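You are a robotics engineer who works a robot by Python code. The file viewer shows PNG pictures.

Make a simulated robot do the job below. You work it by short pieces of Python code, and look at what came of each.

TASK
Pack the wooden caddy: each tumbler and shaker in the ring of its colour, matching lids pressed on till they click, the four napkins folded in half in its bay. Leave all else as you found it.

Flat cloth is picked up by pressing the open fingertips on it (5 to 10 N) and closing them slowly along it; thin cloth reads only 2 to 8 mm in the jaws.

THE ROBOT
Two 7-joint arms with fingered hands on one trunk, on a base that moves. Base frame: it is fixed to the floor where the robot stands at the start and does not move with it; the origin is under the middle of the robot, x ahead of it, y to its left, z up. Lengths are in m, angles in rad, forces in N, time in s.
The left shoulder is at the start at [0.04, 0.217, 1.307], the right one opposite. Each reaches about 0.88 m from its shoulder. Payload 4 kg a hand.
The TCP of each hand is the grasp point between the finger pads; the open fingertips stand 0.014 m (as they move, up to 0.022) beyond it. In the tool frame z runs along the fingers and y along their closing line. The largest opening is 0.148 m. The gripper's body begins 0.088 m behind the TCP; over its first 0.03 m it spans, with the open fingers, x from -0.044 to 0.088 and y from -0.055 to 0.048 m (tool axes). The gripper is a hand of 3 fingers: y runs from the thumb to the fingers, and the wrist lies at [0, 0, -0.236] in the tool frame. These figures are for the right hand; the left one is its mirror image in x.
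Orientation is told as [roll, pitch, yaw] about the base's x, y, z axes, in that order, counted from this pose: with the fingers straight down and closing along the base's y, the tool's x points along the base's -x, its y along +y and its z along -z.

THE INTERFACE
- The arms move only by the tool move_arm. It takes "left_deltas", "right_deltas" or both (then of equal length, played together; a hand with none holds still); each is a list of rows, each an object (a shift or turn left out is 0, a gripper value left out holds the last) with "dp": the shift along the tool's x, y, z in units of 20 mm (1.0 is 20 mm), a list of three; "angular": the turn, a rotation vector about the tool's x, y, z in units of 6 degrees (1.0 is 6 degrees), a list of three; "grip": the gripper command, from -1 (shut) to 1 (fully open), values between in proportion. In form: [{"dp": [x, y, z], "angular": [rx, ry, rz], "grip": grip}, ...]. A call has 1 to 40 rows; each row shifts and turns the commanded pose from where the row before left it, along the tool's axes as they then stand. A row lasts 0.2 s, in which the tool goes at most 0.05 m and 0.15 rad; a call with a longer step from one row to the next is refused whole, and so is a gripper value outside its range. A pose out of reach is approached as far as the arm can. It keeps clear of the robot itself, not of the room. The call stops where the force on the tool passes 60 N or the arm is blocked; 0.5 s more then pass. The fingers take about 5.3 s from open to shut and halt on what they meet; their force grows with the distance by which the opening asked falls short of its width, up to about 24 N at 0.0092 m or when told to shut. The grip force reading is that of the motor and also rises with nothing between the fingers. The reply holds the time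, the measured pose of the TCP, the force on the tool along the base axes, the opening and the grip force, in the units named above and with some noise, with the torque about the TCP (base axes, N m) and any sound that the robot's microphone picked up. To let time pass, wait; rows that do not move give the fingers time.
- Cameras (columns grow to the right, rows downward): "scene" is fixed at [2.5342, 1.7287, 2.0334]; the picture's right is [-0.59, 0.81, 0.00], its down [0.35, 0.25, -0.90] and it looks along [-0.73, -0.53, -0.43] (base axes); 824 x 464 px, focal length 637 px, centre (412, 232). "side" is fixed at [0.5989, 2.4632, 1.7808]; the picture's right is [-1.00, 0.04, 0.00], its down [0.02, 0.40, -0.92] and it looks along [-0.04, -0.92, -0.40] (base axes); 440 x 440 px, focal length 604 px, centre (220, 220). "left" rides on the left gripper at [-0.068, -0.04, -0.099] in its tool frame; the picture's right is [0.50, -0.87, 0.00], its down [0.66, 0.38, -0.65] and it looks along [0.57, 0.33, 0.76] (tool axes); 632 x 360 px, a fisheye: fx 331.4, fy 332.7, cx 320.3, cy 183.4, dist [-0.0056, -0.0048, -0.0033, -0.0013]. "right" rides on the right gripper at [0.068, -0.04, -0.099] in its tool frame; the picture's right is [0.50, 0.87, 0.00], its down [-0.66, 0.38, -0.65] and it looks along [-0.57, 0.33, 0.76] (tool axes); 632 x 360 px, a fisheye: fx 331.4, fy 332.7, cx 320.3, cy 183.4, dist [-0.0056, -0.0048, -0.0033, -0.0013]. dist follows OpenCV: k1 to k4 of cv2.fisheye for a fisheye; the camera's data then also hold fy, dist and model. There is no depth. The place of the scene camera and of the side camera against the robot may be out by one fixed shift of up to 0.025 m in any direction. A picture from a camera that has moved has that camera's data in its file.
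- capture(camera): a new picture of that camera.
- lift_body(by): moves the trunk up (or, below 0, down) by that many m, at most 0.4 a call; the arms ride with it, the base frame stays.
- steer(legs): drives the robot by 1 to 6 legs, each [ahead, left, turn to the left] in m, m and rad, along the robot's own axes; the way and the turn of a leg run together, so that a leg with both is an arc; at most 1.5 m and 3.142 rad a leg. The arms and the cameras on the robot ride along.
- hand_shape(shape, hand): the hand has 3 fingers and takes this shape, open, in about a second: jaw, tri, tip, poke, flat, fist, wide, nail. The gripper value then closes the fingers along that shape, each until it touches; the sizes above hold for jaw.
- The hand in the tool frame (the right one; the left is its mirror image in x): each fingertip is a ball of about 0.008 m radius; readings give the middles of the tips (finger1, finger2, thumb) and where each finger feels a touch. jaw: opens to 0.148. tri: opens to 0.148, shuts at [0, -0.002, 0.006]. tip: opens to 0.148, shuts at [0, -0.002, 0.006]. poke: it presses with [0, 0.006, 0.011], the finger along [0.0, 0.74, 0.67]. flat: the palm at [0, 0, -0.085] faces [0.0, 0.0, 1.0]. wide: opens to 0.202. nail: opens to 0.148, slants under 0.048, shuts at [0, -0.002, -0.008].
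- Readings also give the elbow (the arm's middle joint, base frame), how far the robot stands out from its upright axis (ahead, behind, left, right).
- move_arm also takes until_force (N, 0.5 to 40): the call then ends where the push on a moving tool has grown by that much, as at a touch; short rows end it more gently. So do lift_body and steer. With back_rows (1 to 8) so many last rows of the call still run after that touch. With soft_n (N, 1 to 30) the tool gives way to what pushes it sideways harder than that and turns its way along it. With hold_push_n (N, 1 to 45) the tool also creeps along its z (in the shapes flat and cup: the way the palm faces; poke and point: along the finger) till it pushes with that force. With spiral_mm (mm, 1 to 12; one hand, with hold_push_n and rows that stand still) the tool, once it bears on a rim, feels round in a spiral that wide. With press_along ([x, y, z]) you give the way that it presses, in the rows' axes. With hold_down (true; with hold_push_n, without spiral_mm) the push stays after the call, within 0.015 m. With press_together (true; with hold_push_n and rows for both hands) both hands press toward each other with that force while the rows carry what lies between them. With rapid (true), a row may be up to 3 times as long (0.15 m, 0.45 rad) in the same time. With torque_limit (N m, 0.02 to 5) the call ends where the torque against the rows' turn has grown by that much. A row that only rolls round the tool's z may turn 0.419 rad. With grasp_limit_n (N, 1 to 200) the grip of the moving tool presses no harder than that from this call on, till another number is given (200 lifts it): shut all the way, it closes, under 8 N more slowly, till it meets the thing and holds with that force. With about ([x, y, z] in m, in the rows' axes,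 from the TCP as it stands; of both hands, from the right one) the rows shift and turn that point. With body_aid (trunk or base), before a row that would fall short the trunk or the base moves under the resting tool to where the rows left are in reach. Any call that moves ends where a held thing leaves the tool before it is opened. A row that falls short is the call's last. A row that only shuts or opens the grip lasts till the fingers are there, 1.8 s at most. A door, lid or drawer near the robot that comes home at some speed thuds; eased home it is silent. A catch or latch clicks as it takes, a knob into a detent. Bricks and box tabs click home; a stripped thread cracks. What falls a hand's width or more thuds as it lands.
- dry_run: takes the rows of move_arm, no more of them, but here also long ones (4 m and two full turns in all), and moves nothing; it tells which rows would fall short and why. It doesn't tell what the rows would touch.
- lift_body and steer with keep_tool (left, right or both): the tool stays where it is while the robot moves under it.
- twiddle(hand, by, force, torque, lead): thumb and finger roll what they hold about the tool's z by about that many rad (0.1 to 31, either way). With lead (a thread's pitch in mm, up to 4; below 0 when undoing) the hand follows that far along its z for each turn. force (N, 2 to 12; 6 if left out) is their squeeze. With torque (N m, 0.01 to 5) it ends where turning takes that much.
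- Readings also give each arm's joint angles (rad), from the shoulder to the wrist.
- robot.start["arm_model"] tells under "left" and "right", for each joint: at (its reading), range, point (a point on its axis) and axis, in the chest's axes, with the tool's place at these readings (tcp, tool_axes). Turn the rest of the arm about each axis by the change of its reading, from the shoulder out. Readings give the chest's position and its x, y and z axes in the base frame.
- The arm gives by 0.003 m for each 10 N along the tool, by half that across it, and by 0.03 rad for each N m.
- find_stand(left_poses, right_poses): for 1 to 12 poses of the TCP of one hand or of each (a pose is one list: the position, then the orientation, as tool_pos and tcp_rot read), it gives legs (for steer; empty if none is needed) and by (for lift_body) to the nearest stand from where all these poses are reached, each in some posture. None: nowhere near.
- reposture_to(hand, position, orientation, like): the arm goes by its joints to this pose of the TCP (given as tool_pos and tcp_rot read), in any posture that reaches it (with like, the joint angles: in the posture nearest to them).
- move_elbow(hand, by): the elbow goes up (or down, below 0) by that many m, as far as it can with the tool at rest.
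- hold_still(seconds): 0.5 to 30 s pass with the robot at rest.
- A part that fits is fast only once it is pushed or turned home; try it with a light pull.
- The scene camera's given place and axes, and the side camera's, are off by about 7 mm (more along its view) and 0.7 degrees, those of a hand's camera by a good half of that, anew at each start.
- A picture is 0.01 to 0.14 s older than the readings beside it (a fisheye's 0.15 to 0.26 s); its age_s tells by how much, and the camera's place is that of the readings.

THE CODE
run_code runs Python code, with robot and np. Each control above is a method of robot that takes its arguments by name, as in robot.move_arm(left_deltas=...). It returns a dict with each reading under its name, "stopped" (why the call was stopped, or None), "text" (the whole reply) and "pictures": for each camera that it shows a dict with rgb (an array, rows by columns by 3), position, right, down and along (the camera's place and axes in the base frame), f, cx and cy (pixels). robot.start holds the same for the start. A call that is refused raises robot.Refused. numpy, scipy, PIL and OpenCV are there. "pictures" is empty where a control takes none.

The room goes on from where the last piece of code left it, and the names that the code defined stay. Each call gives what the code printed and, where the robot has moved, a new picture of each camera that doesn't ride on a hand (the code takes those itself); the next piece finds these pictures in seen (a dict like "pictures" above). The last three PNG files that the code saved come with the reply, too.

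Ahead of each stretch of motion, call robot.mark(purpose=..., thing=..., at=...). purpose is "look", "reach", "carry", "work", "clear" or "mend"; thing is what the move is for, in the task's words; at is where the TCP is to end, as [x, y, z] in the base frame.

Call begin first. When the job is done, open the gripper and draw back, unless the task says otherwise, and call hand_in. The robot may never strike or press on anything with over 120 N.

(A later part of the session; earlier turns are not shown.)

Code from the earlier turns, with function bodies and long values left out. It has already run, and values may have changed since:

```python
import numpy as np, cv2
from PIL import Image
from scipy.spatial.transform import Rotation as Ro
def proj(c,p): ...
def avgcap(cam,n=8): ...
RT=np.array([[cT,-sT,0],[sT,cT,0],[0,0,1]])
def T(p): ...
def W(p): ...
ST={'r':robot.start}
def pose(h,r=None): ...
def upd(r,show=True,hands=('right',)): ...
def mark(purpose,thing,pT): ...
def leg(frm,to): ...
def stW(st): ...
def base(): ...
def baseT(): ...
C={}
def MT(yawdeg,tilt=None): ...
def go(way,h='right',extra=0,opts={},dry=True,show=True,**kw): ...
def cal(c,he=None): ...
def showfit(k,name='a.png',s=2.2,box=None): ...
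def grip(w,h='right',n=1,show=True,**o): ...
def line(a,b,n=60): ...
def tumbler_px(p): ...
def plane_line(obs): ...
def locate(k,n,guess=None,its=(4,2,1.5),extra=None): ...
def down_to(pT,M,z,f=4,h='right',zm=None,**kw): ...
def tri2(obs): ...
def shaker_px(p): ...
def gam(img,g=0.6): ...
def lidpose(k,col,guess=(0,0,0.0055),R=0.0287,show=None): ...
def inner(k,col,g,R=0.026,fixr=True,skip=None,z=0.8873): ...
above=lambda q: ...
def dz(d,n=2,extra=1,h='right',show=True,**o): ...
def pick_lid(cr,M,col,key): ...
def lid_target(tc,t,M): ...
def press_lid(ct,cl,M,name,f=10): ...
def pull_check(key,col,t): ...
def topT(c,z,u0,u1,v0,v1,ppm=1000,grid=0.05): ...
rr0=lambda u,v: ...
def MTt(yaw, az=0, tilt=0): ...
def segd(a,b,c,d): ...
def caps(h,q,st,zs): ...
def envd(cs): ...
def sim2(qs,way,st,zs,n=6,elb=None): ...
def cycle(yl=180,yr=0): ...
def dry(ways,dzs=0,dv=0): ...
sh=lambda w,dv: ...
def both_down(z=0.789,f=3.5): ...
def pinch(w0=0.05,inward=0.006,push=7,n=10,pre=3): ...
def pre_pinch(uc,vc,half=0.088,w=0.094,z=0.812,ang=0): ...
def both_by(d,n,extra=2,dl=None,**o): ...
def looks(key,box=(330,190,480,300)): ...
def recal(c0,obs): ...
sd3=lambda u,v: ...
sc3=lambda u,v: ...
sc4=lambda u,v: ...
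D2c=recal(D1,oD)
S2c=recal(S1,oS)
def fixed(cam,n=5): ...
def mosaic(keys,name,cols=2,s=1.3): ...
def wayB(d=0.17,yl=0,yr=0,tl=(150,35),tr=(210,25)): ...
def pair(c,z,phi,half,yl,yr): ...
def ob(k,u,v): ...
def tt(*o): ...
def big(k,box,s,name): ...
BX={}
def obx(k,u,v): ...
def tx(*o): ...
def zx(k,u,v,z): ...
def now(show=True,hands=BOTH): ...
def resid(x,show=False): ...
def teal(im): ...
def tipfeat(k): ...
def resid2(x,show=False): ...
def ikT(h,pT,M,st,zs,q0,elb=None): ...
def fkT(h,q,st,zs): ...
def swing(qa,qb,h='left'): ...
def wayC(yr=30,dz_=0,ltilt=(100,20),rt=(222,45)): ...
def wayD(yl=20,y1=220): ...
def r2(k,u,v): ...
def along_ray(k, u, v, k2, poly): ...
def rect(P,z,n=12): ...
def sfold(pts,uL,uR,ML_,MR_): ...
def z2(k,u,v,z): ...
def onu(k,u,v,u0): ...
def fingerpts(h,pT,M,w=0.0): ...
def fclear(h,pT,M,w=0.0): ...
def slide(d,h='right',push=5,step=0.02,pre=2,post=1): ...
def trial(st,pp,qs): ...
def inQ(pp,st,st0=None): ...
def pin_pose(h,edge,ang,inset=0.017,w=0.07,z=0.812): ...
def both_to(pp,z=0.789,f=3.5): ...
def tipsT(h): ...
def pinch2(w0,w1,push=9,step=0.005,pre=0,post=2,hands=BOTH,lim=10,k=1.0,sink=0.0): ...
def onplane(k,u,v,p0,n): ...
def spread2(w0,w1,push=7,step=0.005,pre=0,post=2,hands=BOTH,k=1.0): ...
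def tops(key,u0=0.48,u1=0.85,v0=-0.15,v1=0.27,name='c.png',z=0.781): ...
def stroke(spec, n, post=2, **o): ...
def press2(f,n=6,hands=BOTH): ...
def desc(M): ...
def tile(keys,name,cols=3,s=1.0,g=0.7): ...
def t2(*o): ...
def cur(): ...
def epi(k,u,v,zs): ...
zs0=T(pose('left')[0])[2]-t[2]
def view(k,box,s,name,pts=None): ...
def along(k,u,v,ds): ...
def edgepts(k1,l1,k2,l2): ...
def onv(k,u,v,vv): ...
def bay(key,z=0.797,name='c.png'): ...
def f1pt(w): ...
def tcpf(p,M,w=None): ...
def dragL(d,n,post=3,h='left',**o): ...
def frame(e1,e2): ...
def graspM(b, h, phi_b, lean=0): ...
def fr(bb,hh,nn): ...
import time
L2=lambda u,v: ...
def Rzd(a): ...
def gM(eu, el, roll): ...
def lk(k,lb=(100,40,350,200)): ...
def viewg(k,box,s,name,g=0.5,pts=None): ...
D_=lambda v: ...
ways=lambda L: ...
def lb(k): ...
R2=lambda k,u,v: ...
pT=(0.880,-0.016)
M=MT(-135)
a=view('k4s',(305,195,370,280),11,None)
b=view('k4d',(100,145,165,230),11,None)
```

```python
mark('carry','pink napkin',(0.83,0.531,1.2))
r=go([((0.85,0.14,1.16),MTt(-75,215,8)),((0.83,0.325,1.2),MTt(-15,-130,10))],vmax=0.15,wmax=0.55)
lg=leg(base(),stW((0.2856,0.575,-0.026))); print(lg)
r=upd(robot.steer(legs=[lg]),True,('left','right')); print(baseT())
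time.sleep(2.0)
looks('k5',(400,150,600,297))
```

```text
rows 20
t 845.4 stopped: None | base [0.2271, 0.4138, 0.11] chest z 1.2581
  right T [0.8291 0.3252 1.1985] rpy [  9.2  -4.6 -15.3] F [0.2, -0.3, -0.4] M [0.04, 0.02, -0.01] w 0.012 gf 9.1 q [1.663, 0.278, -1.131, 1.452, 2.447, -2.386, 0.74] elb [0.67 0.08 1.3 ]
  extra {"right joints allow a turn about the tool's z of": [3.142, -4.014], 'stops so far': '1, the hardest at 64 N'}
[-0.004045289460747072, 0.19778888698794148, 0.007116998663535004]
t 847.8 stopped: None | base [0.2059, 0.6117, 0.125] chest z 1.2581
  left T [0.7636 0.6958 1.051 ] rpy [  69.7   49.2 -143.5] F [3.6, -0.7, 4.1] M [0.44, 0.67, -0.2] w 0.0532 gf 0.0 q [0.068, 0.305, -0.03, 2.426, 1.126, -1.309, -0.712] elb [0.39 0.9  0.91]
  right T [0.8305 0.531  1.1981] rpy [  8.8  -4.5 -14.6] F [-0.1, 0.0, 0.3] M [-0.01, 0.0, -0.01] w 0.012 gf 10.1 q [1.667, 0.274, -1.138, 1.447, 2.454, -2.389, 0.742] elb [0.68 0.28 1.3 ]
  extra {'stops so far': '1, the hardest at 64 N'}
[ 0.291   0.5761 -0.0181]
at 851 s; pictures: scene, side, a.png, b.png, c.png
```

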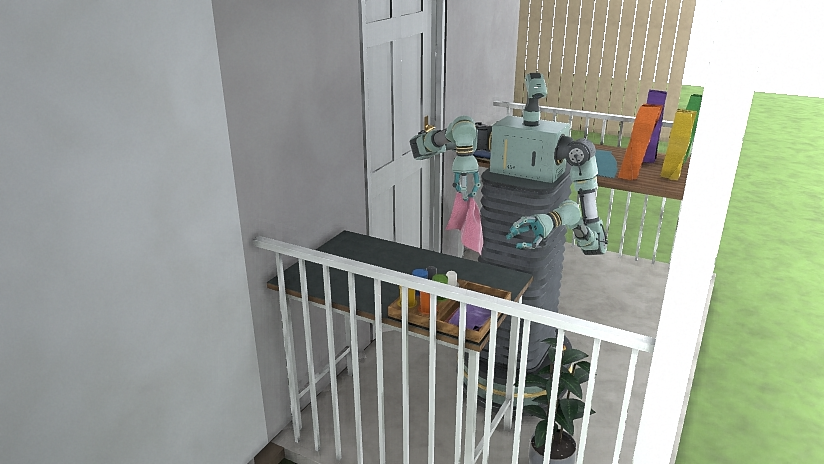

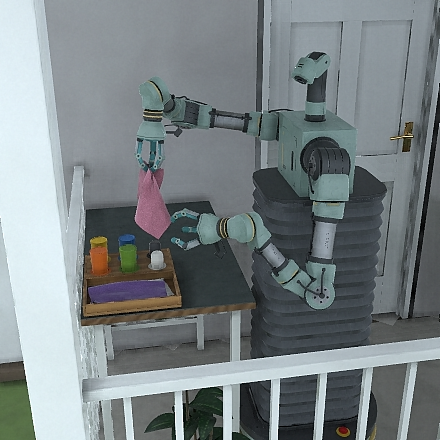

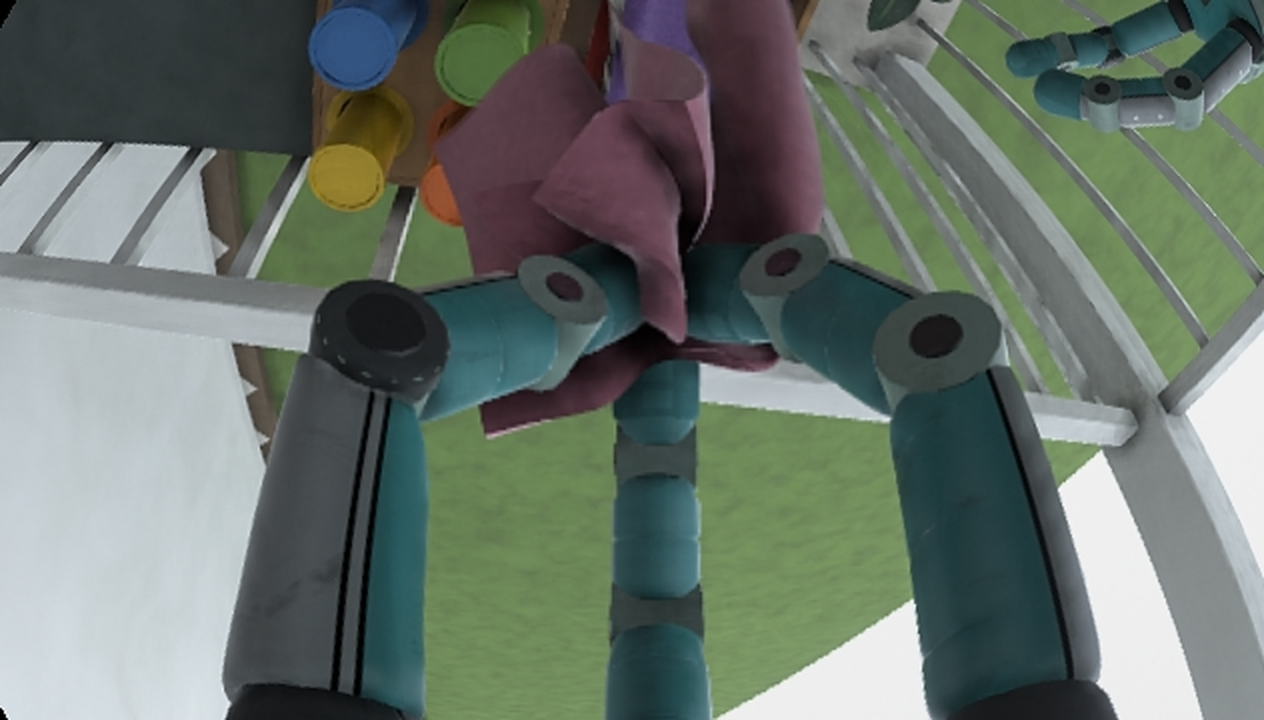

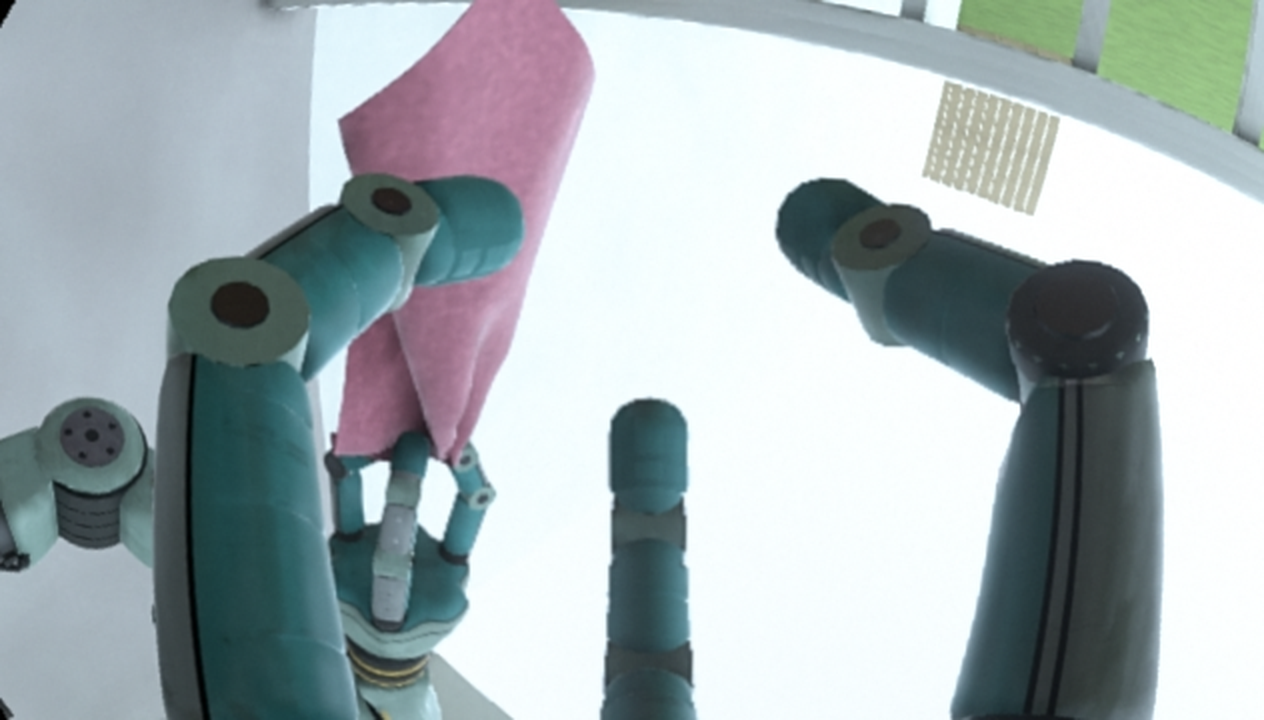

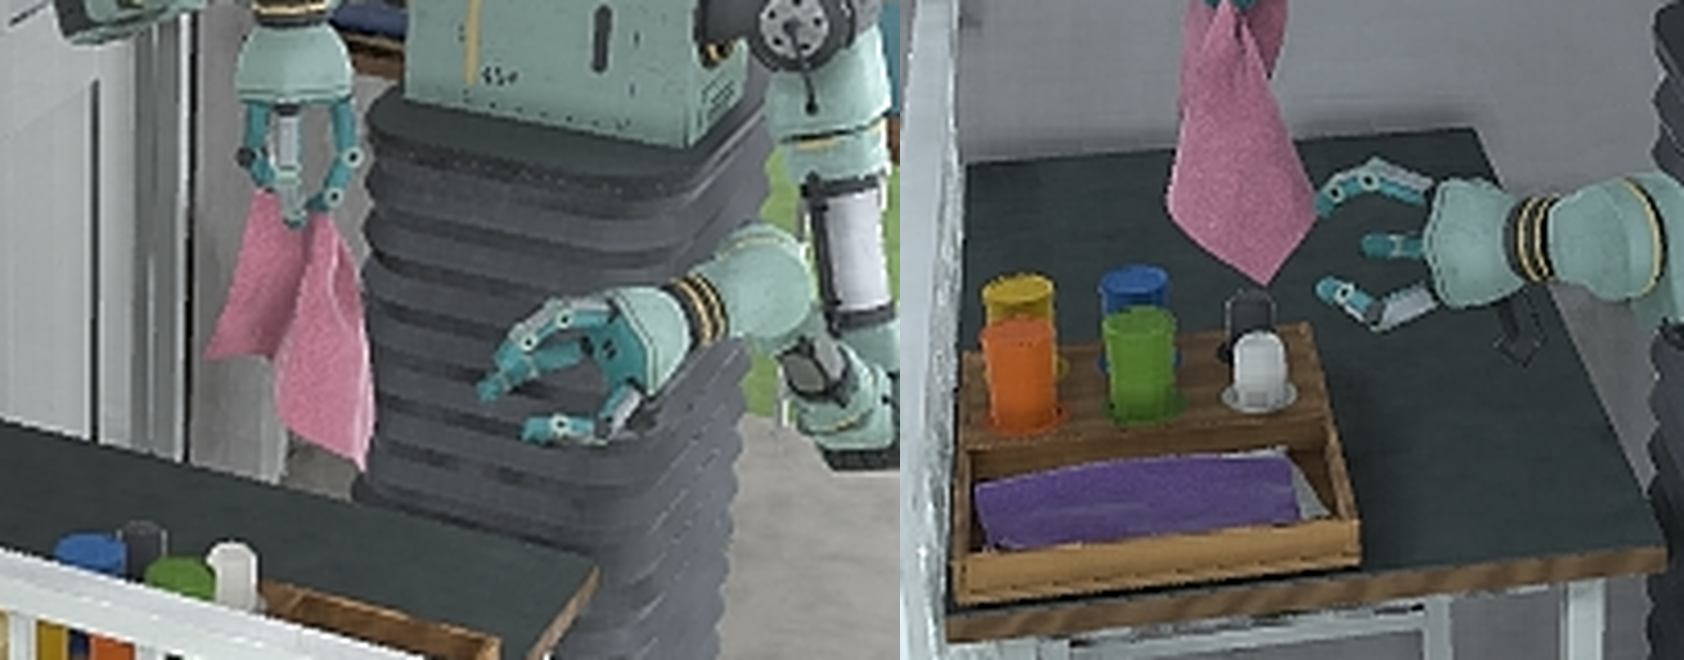

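```python
looks('k6',(400,150,600,297)); C['k6s']=avgcap('scene',15); C['k6d']=avgcap('side',15)
a=view('k6s',(440,180,500,260),12,None); b=view('k6d',(120,155,180,235),12,None)
Image.fromarray(np.hstack([a,b])).save('c.png'); view('k6l',(0,0,632,360),2,None); view('k6r',(0,0,632,360),2,None)
```

```text
at 851 s; pictures: a.png, b.png, c.png
```

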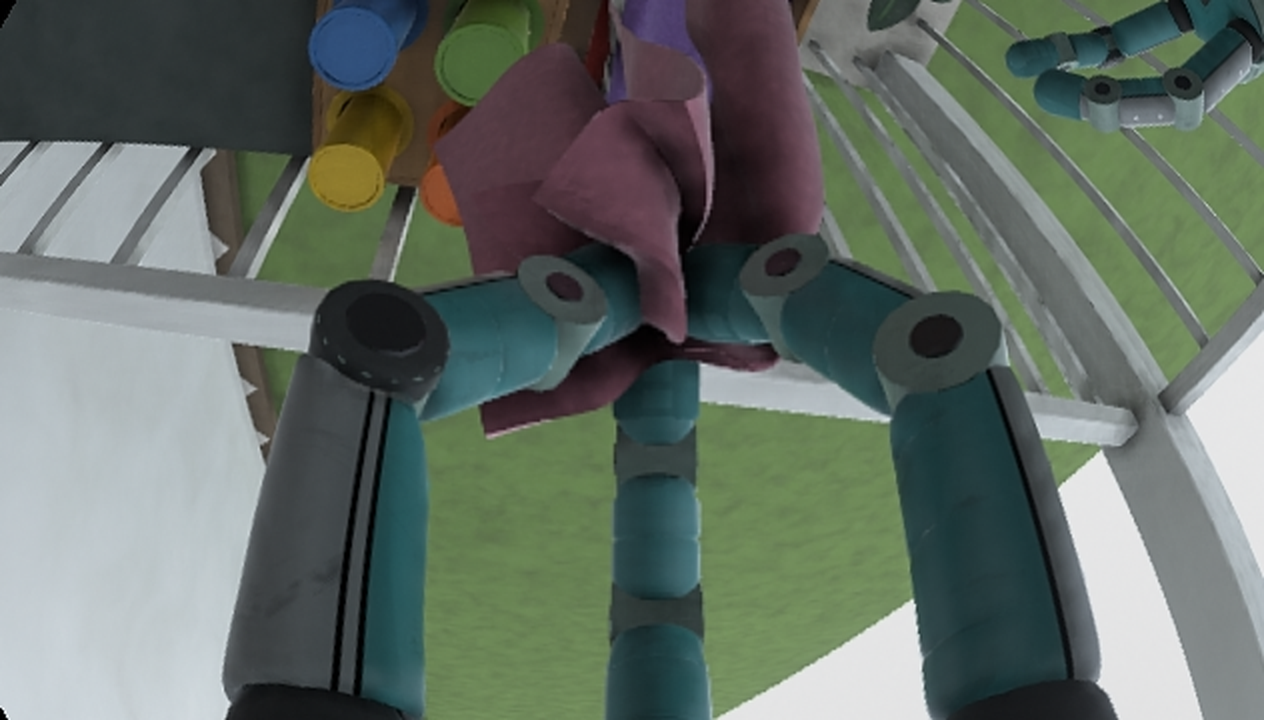

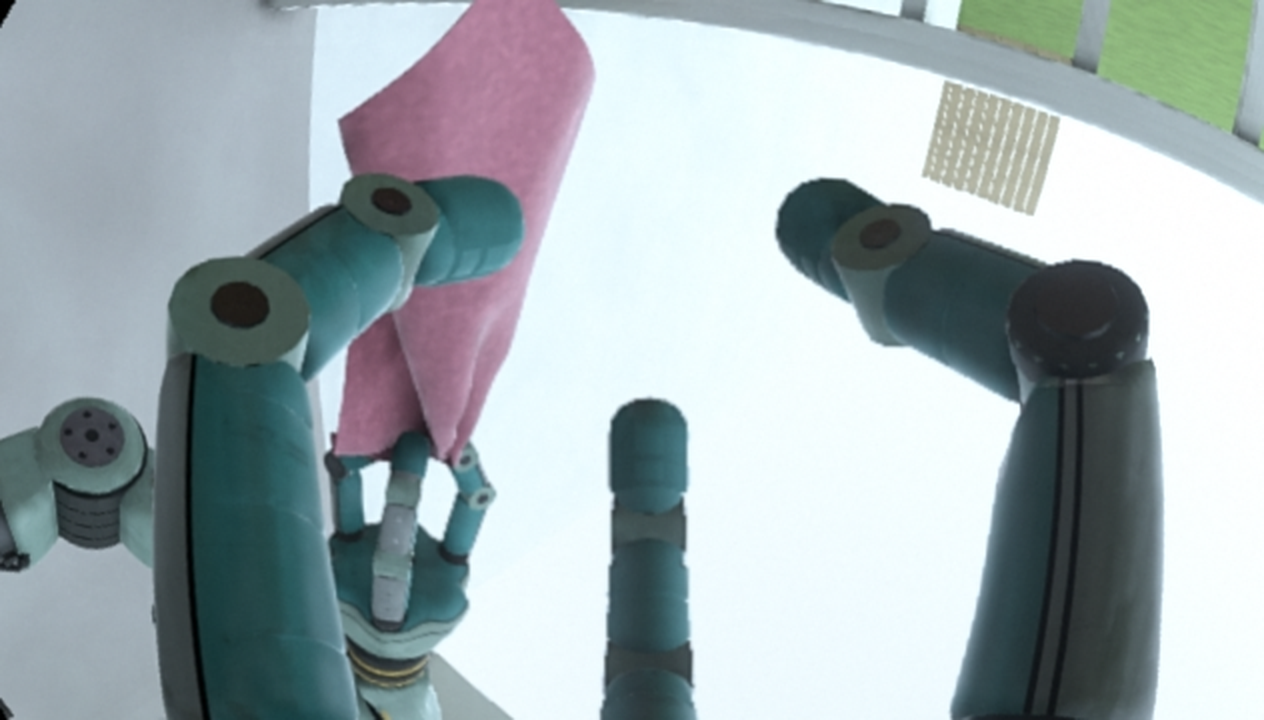

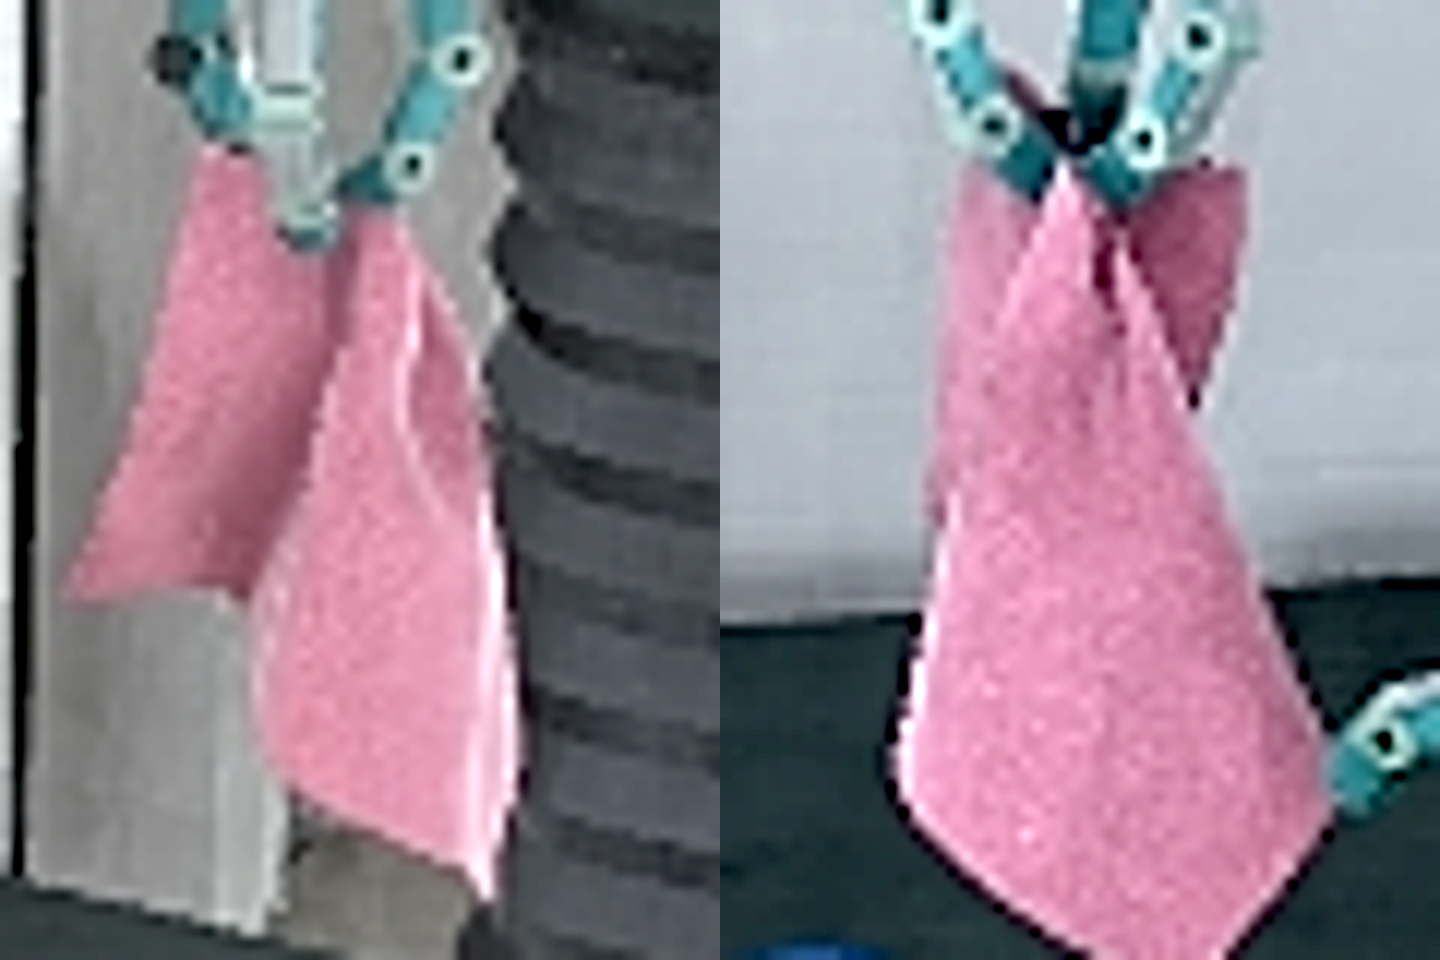

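```python
b_=view('k6d',(125,200,185,250),14,None); a_=view('k6s',(450,215,500,265),14,None)
Image.fromarray(np.hstack([a_,b_])).save('c.png')
```

```text
at 851 s; pictures: c.png
```

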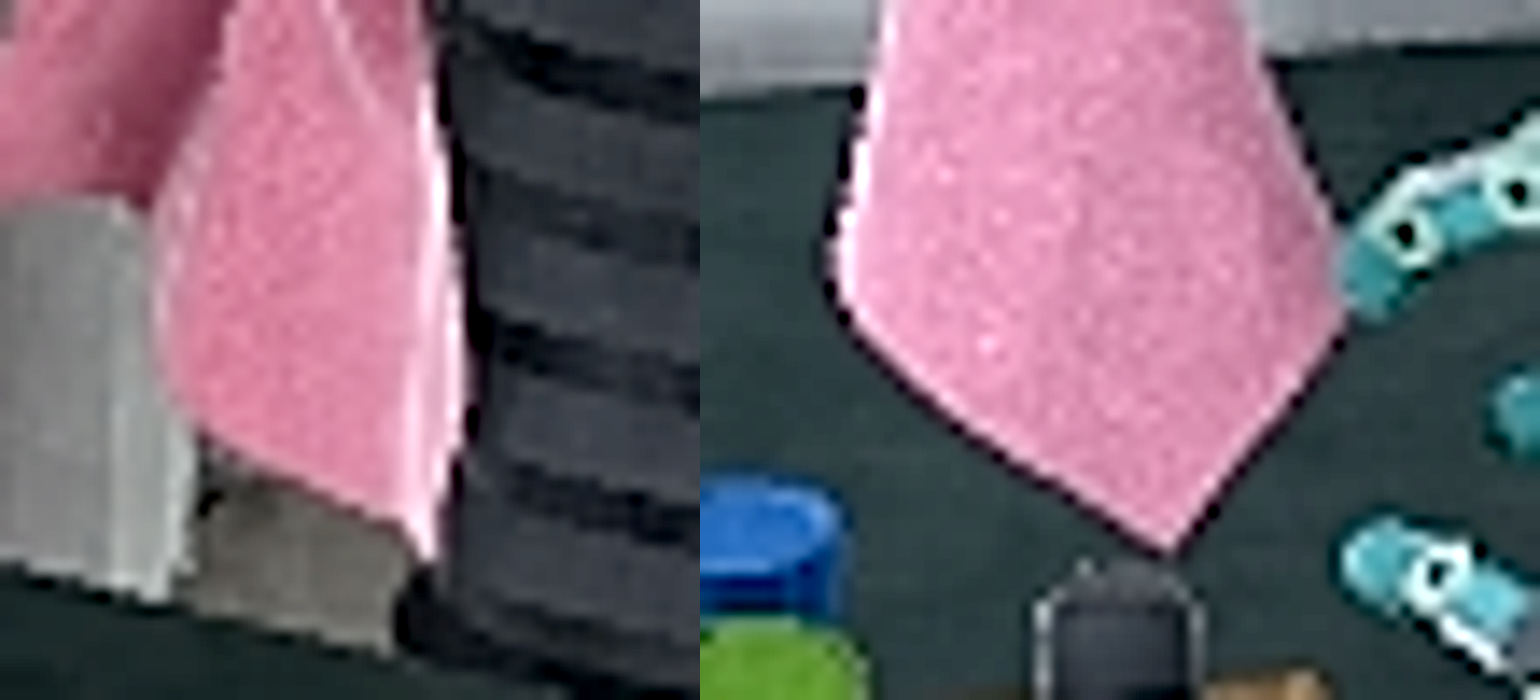

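```python
def edgef(k1,l1,k2,l2,ds=np.arange(1.7,2.4,0.001)):
    out=[]
    for u,v in l1:
        E=np.array(along(k1,u,v,ds)); box,s=BX[k2]; c=S2c if k2[-1]=='s' else D2c if k2[-1]=='d' else cal(C[k2])
        uv=(proj(c,np.array([W(e) for e in E]))+0.5-np.array(box[:2]))*s-0.5
        L=np.array(l2,float); P=np.vstack([L[i]+(L[i+1]-L[i])*np.linspace(0,1,60)[:,None] for i in range(len(L)-1)])
        d=np.linalg.norm(uv[:,None]-P[None],axis=2).min(1); i=d.argmin(); out.append((np.round(E[i],3).tolist(),round(float(d[i]),1)))
    return out
print('corner',tx(('k6s',428,565),('k6d',470,555)))
print('far edge',edgef('k6d',[(420,525),(380,500),(300,455),(230,412),(155,325)],'k6s',[(428,565),(405,525),(300,475),(180,415),(155,310)]))
print('near edge',edgef('k6d',[(510,505),(550,445),(600,380),(642,325)],'k6s',[(428,565),(450,480),(468,370),(455,250)]))
print('near edge l',edgepts('k6l',[(470,3),(430,55),(385,92),(340,120)],'k6d',[(470,555),(550,445),(645,325),(560,60)]))
print('far edge l',edgepts('k6l',[(556,3),(575,30),(593,65)],'k6d',[(470,555),(380,500),(230,412),(150,320),(132,260)]))
```

```text
corner ([0.82, 0.59, 0.974], 0.2)
far edge [([0.832, 0.593, 0.983], 1.4), ([0.841, 0.596, 0.991], 1.2), ([0.858, 0.599, 1.006], 0.3), ([0.873, 0.596, 1.016], 1.1), ([0.888, 0.577, 1.031], 1.3)]
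near edge [([0.811, 0.59, 0.985], 0.7), ([0.801, 0.589, 0.998], 0.4), ([0.789, 0.586, 1.012], 1.1), ([0.778, 0.581, 1.023], 1.5)]
near edge l [([0.803, 0.59, 0.995], 1.6), ([0.79, 0.59, 1.012], 0.9), ([0.779, 0.584, 1.024], 1.1), ([0.781, 0.553, 1.036], 1.6)]
far edge l [([0.847, 0.585, 0.992], 0.6), ([0.859, 0.585, 1.001], 0.6), ([0.876, 0.582, 1.014], 1.0)]
at 851 s; pictures: none, as the robot has not moved
```

```python
pR0,MR0=T(pose('right')[0]),RT.T@pose('right')[1]
R_=Rzd(-38); pR1=np.array([0.815,0.545,1.22]); MR1=R_@MR0
c=pR1+R_@(np.array([0.820,0.589,0.974])-pR0)
b,h,N=frame(R_@np.array([-0.63,-0.02,0.78]),R_@np.array([0.78,0.08,0.62]))
ML=graspM(b,h,60); print(np.round(c,3),np.round(b,2),np.round(h,2),np.round(N,2),desc(ML),desc(MR1))
G=c+0.03*b-0.006*h+0.006*N; pre=G-0.085*h
stN=tuple(baseT())
sim2(cur(),[('pre',{'left':(pre,ML),'right':(pR1,MR1)}),('g',{'left':(G,ML)})],stN,zs0)
mark('reach','pink napkin',pre)
r=go({'right':[(pR1,MR1)],'left':[(pre,ML)]},extra=5,vmax=0.08,wmax=0.45)
time.sleep(2.0)
looks('k7',(400,150,600,297)); C['k7s']=avgcap('scene',15); C['k7d']=avgcap('side',15)
b_=view('k7d',(120,195,180,245),14,None); a_=view('k7s',(455,212,505,262),14,None)
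Image.fromarray(np.hstack([a_,b_])).save('c.png'); view('k7l',(0,0,632,360),2,None); view('k7r',(0,0,632,360),2,None)
```

```text
[0.842 0.597 0.996] [ 0.11 -0.03  0.99] [ 0.82 -0.55 -0.11] [ 0.55  0.83 -0.03] (-152, 146, 84) (-52, -170, 10)
pre arms 0.16 fing-fing
    left  [-0.01  0.01 -0.02  2.35  0.99 -1.17 -0.62] err 0.000 mg 0.17(j4) elb [0.36 0.79 0.89] 0.135 fore-table
    right [ 1.86  0.24 -1.38  1.46  2.47 -2.22  1.36] err 0.000 mg 0.40(j5) elb [0.67 0.29 1.37] 0.297 fing-cup
g arms 0.139 fing-fing
    left  [ 0.14 -0.1  -0.08  2.1   0.88 -1.1  -0.72] err 0.000 mg 0.30(j2) elb [0.41 0.75 0.9 ] 0.102 fore-table
rows 14
t 854.0 stopped: None | base [0.2059, 0.6116, 0.125] chest z 1.2579
  right T [0.8148 0.5431 1.2197] rpy [  8.6  -4.5 -52.7] F [-0.2, 0.3, 0.0] M [-0.04, -0.03, 0.0] w 0.0124 gf 9.9 q [1.869, 0.253, -1.386, 1.478, 2.47, -2.206, 1.36] elb [0.67 0.29 1.37]
  left T [0.7741 0.65   1.0357] rpy [  82.6   27.8 -127.6] F [4.0, -0.3, 4.3] M [0.41, 0.7, -0.23] w 0.0532 gf 0.2 q [-0.016, 0.002, -0.031, 2.354, 0.977, -1.182, -0.623] elb [0.36 0.79 0.89]
  extra {'left_mean force': [3.84, 0.0, 4.43], 'right_mean force': [-0.11, 0.31, -0.1], "left joints allow a turn about the tool's z of": [5.236, 0.0], "right joints allow a turn about the tool's z of": [2.443, -4.712], 'stops so far': '1, the hardest at 64 N'}
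at 854 s; pictures: scene, side, a.png, b.png, c.png
```

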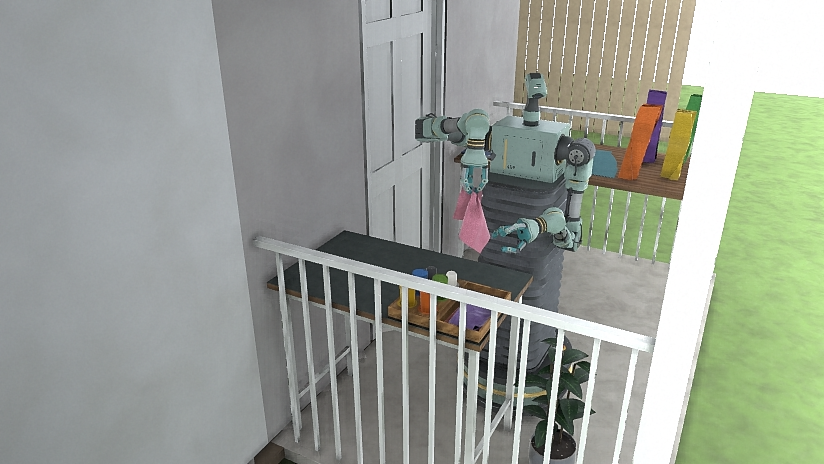

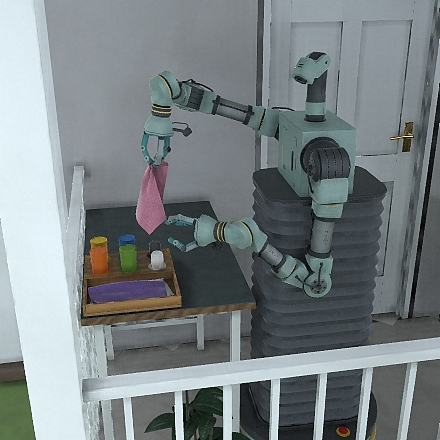

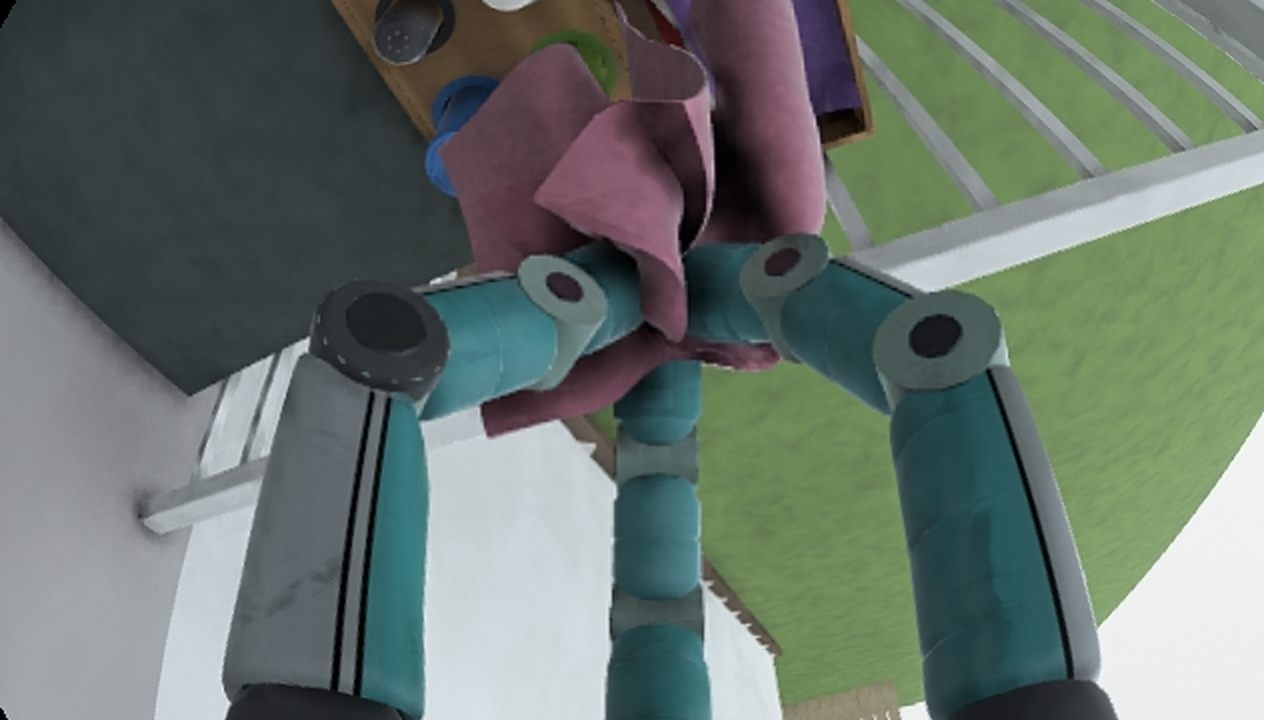

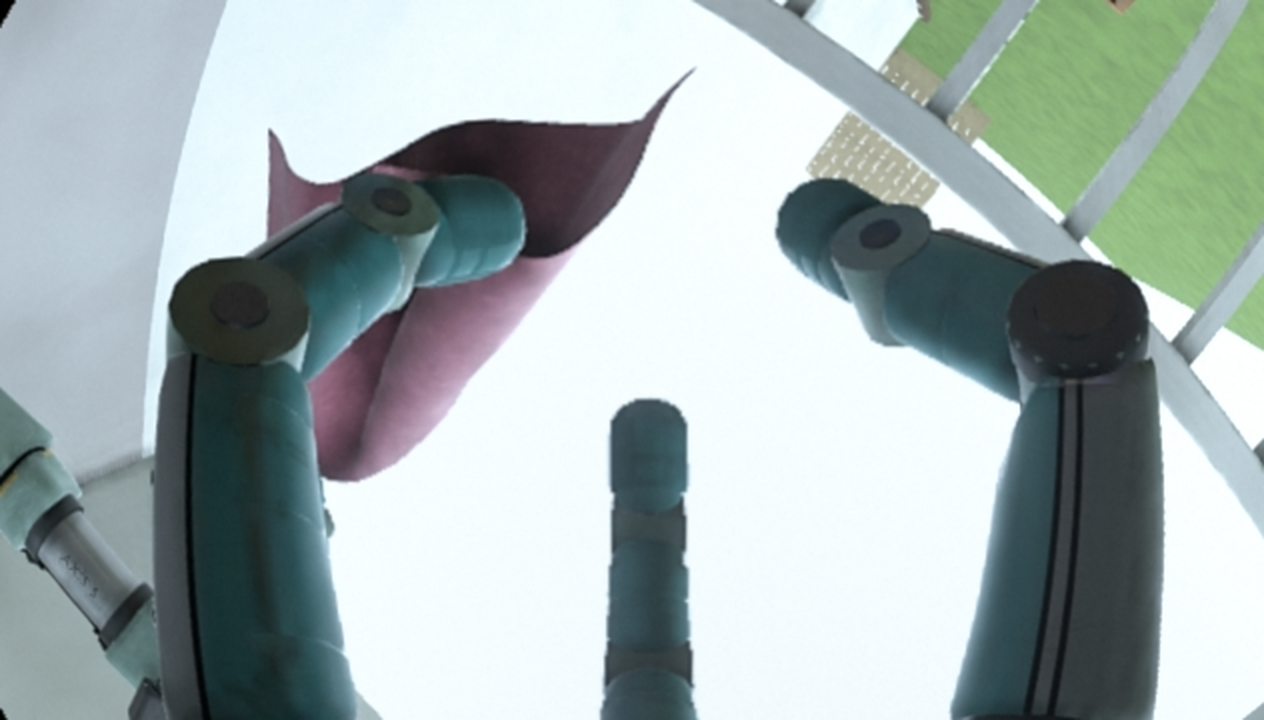

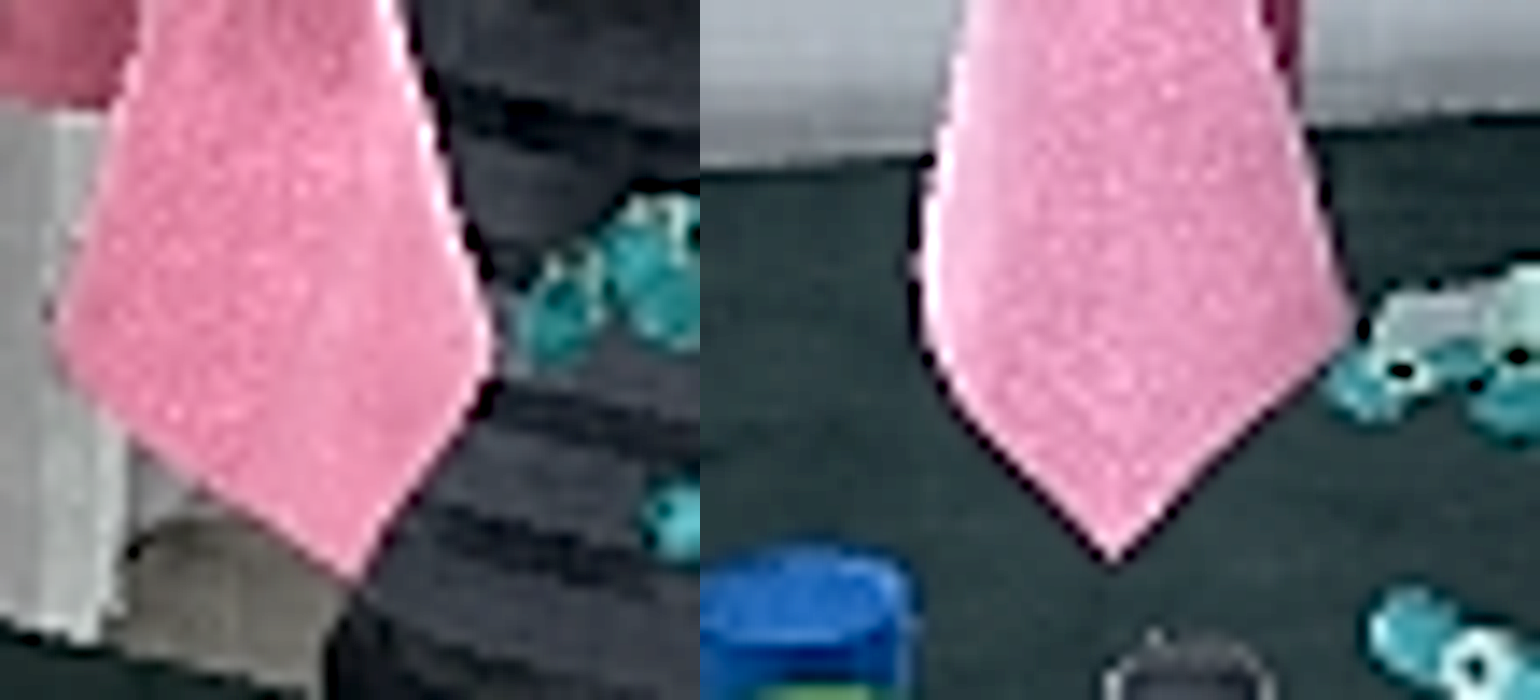

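```python
print('corner',tx(('k7l',697,67),('k7s',352,582),('k7d',413,565)),tx(('k7s',352,582),('k7d',413,565)))
near=edgepts('k7l',[(665,108),(650,140),(630,190),(590,235),(550,258)],'k7s',[(352,582),(420,480),(497,365),(490,320)]); print('near',near)
far=edgepts('k7l',[(665,98),(643,120),(600,125),(540,122),(480,121)],'k7s',[(352,582),(250,510),(130,430),(55,360)]); print('far',far)
print('near s-d',edgef('k7d',[(470,505),(540,430),(610,368)],'k7s',[(352,582),(420,480),(497,365)]))
print('far s-d',edgef('k7d',[(360,510),(300,450),(245,380)],'k7s',[(352,582),(250,510),(130,430),(55,360)]))
p,M=pose('left'); Mt=RT.T@M
for q in [x[0] for x in near+far]: print(np.round(Mt.T@(np.array(q)-T(p)),3))
```

```text
corner ([0.85, 0.601, 0.998], 2.2) ([0.849, 0.6, 0.997], 0.3)
near [([0.837, 0.606, 1.013], 1.4), ([0.83, 0.61, 1.021], 0.6), ([0.823, 0.616, 1.034], 0.9), ([0.807, 0.619, 1.044], 0.7), ([0.802, 0.616, 1.054], 0.9)]
far [([0.866, 0.592, 1.015], 1.1), ([0.879, 0.584, 1.028], 0.8), ([0.886, 0.567, 1.04], 0.6), ([0.886, 0.543, 1.054], 0.3), ([0.873, 0.526, 1.064], 33.5)]
near s-d [([0.836, 0.605, 1.011], 0.6), ([0.82, 0.615, 1.033], 0.3), ([0.804, 0.618, 1.048], 12.5)]
far s-d [([0.86, 0.596, 1.008], 0.5), ([0.872, 0.588, 1.021], 0.5), ([0.883, 0.577, 1.034], 0.4)]
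[-0.008 -0.012  0.079]
[-0.005 -0.005  0.07 ]
[0.002 0.005 0.059]
[-0.     0.015  0.043]
[-0.     0.026  0.04 ]
[-0.001 -0.009  0.11 ]
[0.007 0.004 0.124]
[0.004 0.021 0.138]
[-0.006  0.043  0.15 ]
[-0.02   0.062  0.147]
at 854 s; pictures: none, as the robot has not moved
```

```python
c=np.array([0.8495,0.6005,0.9975])
b,h,N=frame([-0.029,0.016,0.036],[0.023,-0.012,0.024]); print(np.round(b,2),np.round(h,2),np.round(N,2))
ML=MTt(210,149,85); Mx=graspM(b,h,60); print(desc(Mx), np.round(Ro.from_matrix(ML.T@Mx).as_rotvec(degrees=True),1))
G=c+0.031*b-0.005*h+0.007*N
sim2(cur(),[('g0',{'left':(G-0.05*h,ML)}),('g',{'left':(G,ML)})],stN,zs0)
mark('reach','pink napkin',G)
r=go([(G-0.055*h,ML),(G,ML)],h='left',extra=3,vmax=0.05,wmax=0.4)
time.sleep(0.5)
def lp(k):
    looks(k,(400,150,600,297))
    b_=view(k+'d',(120,195,180,245),14,None); a_=view(k+'s',(455,212,505,262),14,None)
    Image.fromarray(np.hstack([a_,b_])).save('c.png'); view(k+'l',(0,0,632,360),2,None); view(k+'r',(0,0,632,360),2,None); print(tipsT('left'))
lp('k8')
```

```text
[ 0.04 -0.01  1.  ] [ 0.88 -0.47 -0.04] [ 0.47  0.88 -0.01]
(-148, 152, 88) [-1.   3.8  0.2]
g0 arms 0.151 fing-fing
    left  [ 0.03 -0.08 -0.05  2.24  0.88 -1.09 -0.72] err 0.000 mg 0.27(j4) elb [0.37 0.76 0.89] 0.114 fore-table
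g arms 0.141 fing-fing
    left  [ 0.13 -0.14 -0.07  2.09  0.82 -1.04 -0.76] err 0.000 mg 0.27(j2) elb [0.41 0.74 0.9 ] 0.101 fore-table
rows 13
t 857.1 stopped: None | base [0.2059, 0.6116, 0.125] chest z 1.2579
  left T [0.8495 0.609  1.0293] rpy [  84.3   29.1 -123.8] F [3.6, -0.4, 4.6] M [0.38, 0.72, -0.16] w 0.0532 gf 0.0 q [0.155, 0.028, -0.229, 2.096, 0.679, -0.922, -0.546] elb [0.42 0.8  0.9 ]
  extra {'left_mean force': [3.81, -0.49, 4.45], 'right_mean force': [-0.72, 0.85, -0.09], "left joints allow a turn about the tool's z of": [5.411, 0.0], 'stops so far': '1, the hardest at 64 N'}
[[0.8367 0.5759 1.0297]
 [0.8664 0.6197 1.058 ]
 [0.8606 0.6212 0.9983]]
at 857 s; pictures: scene, side, a.png, b.png, c.png
```

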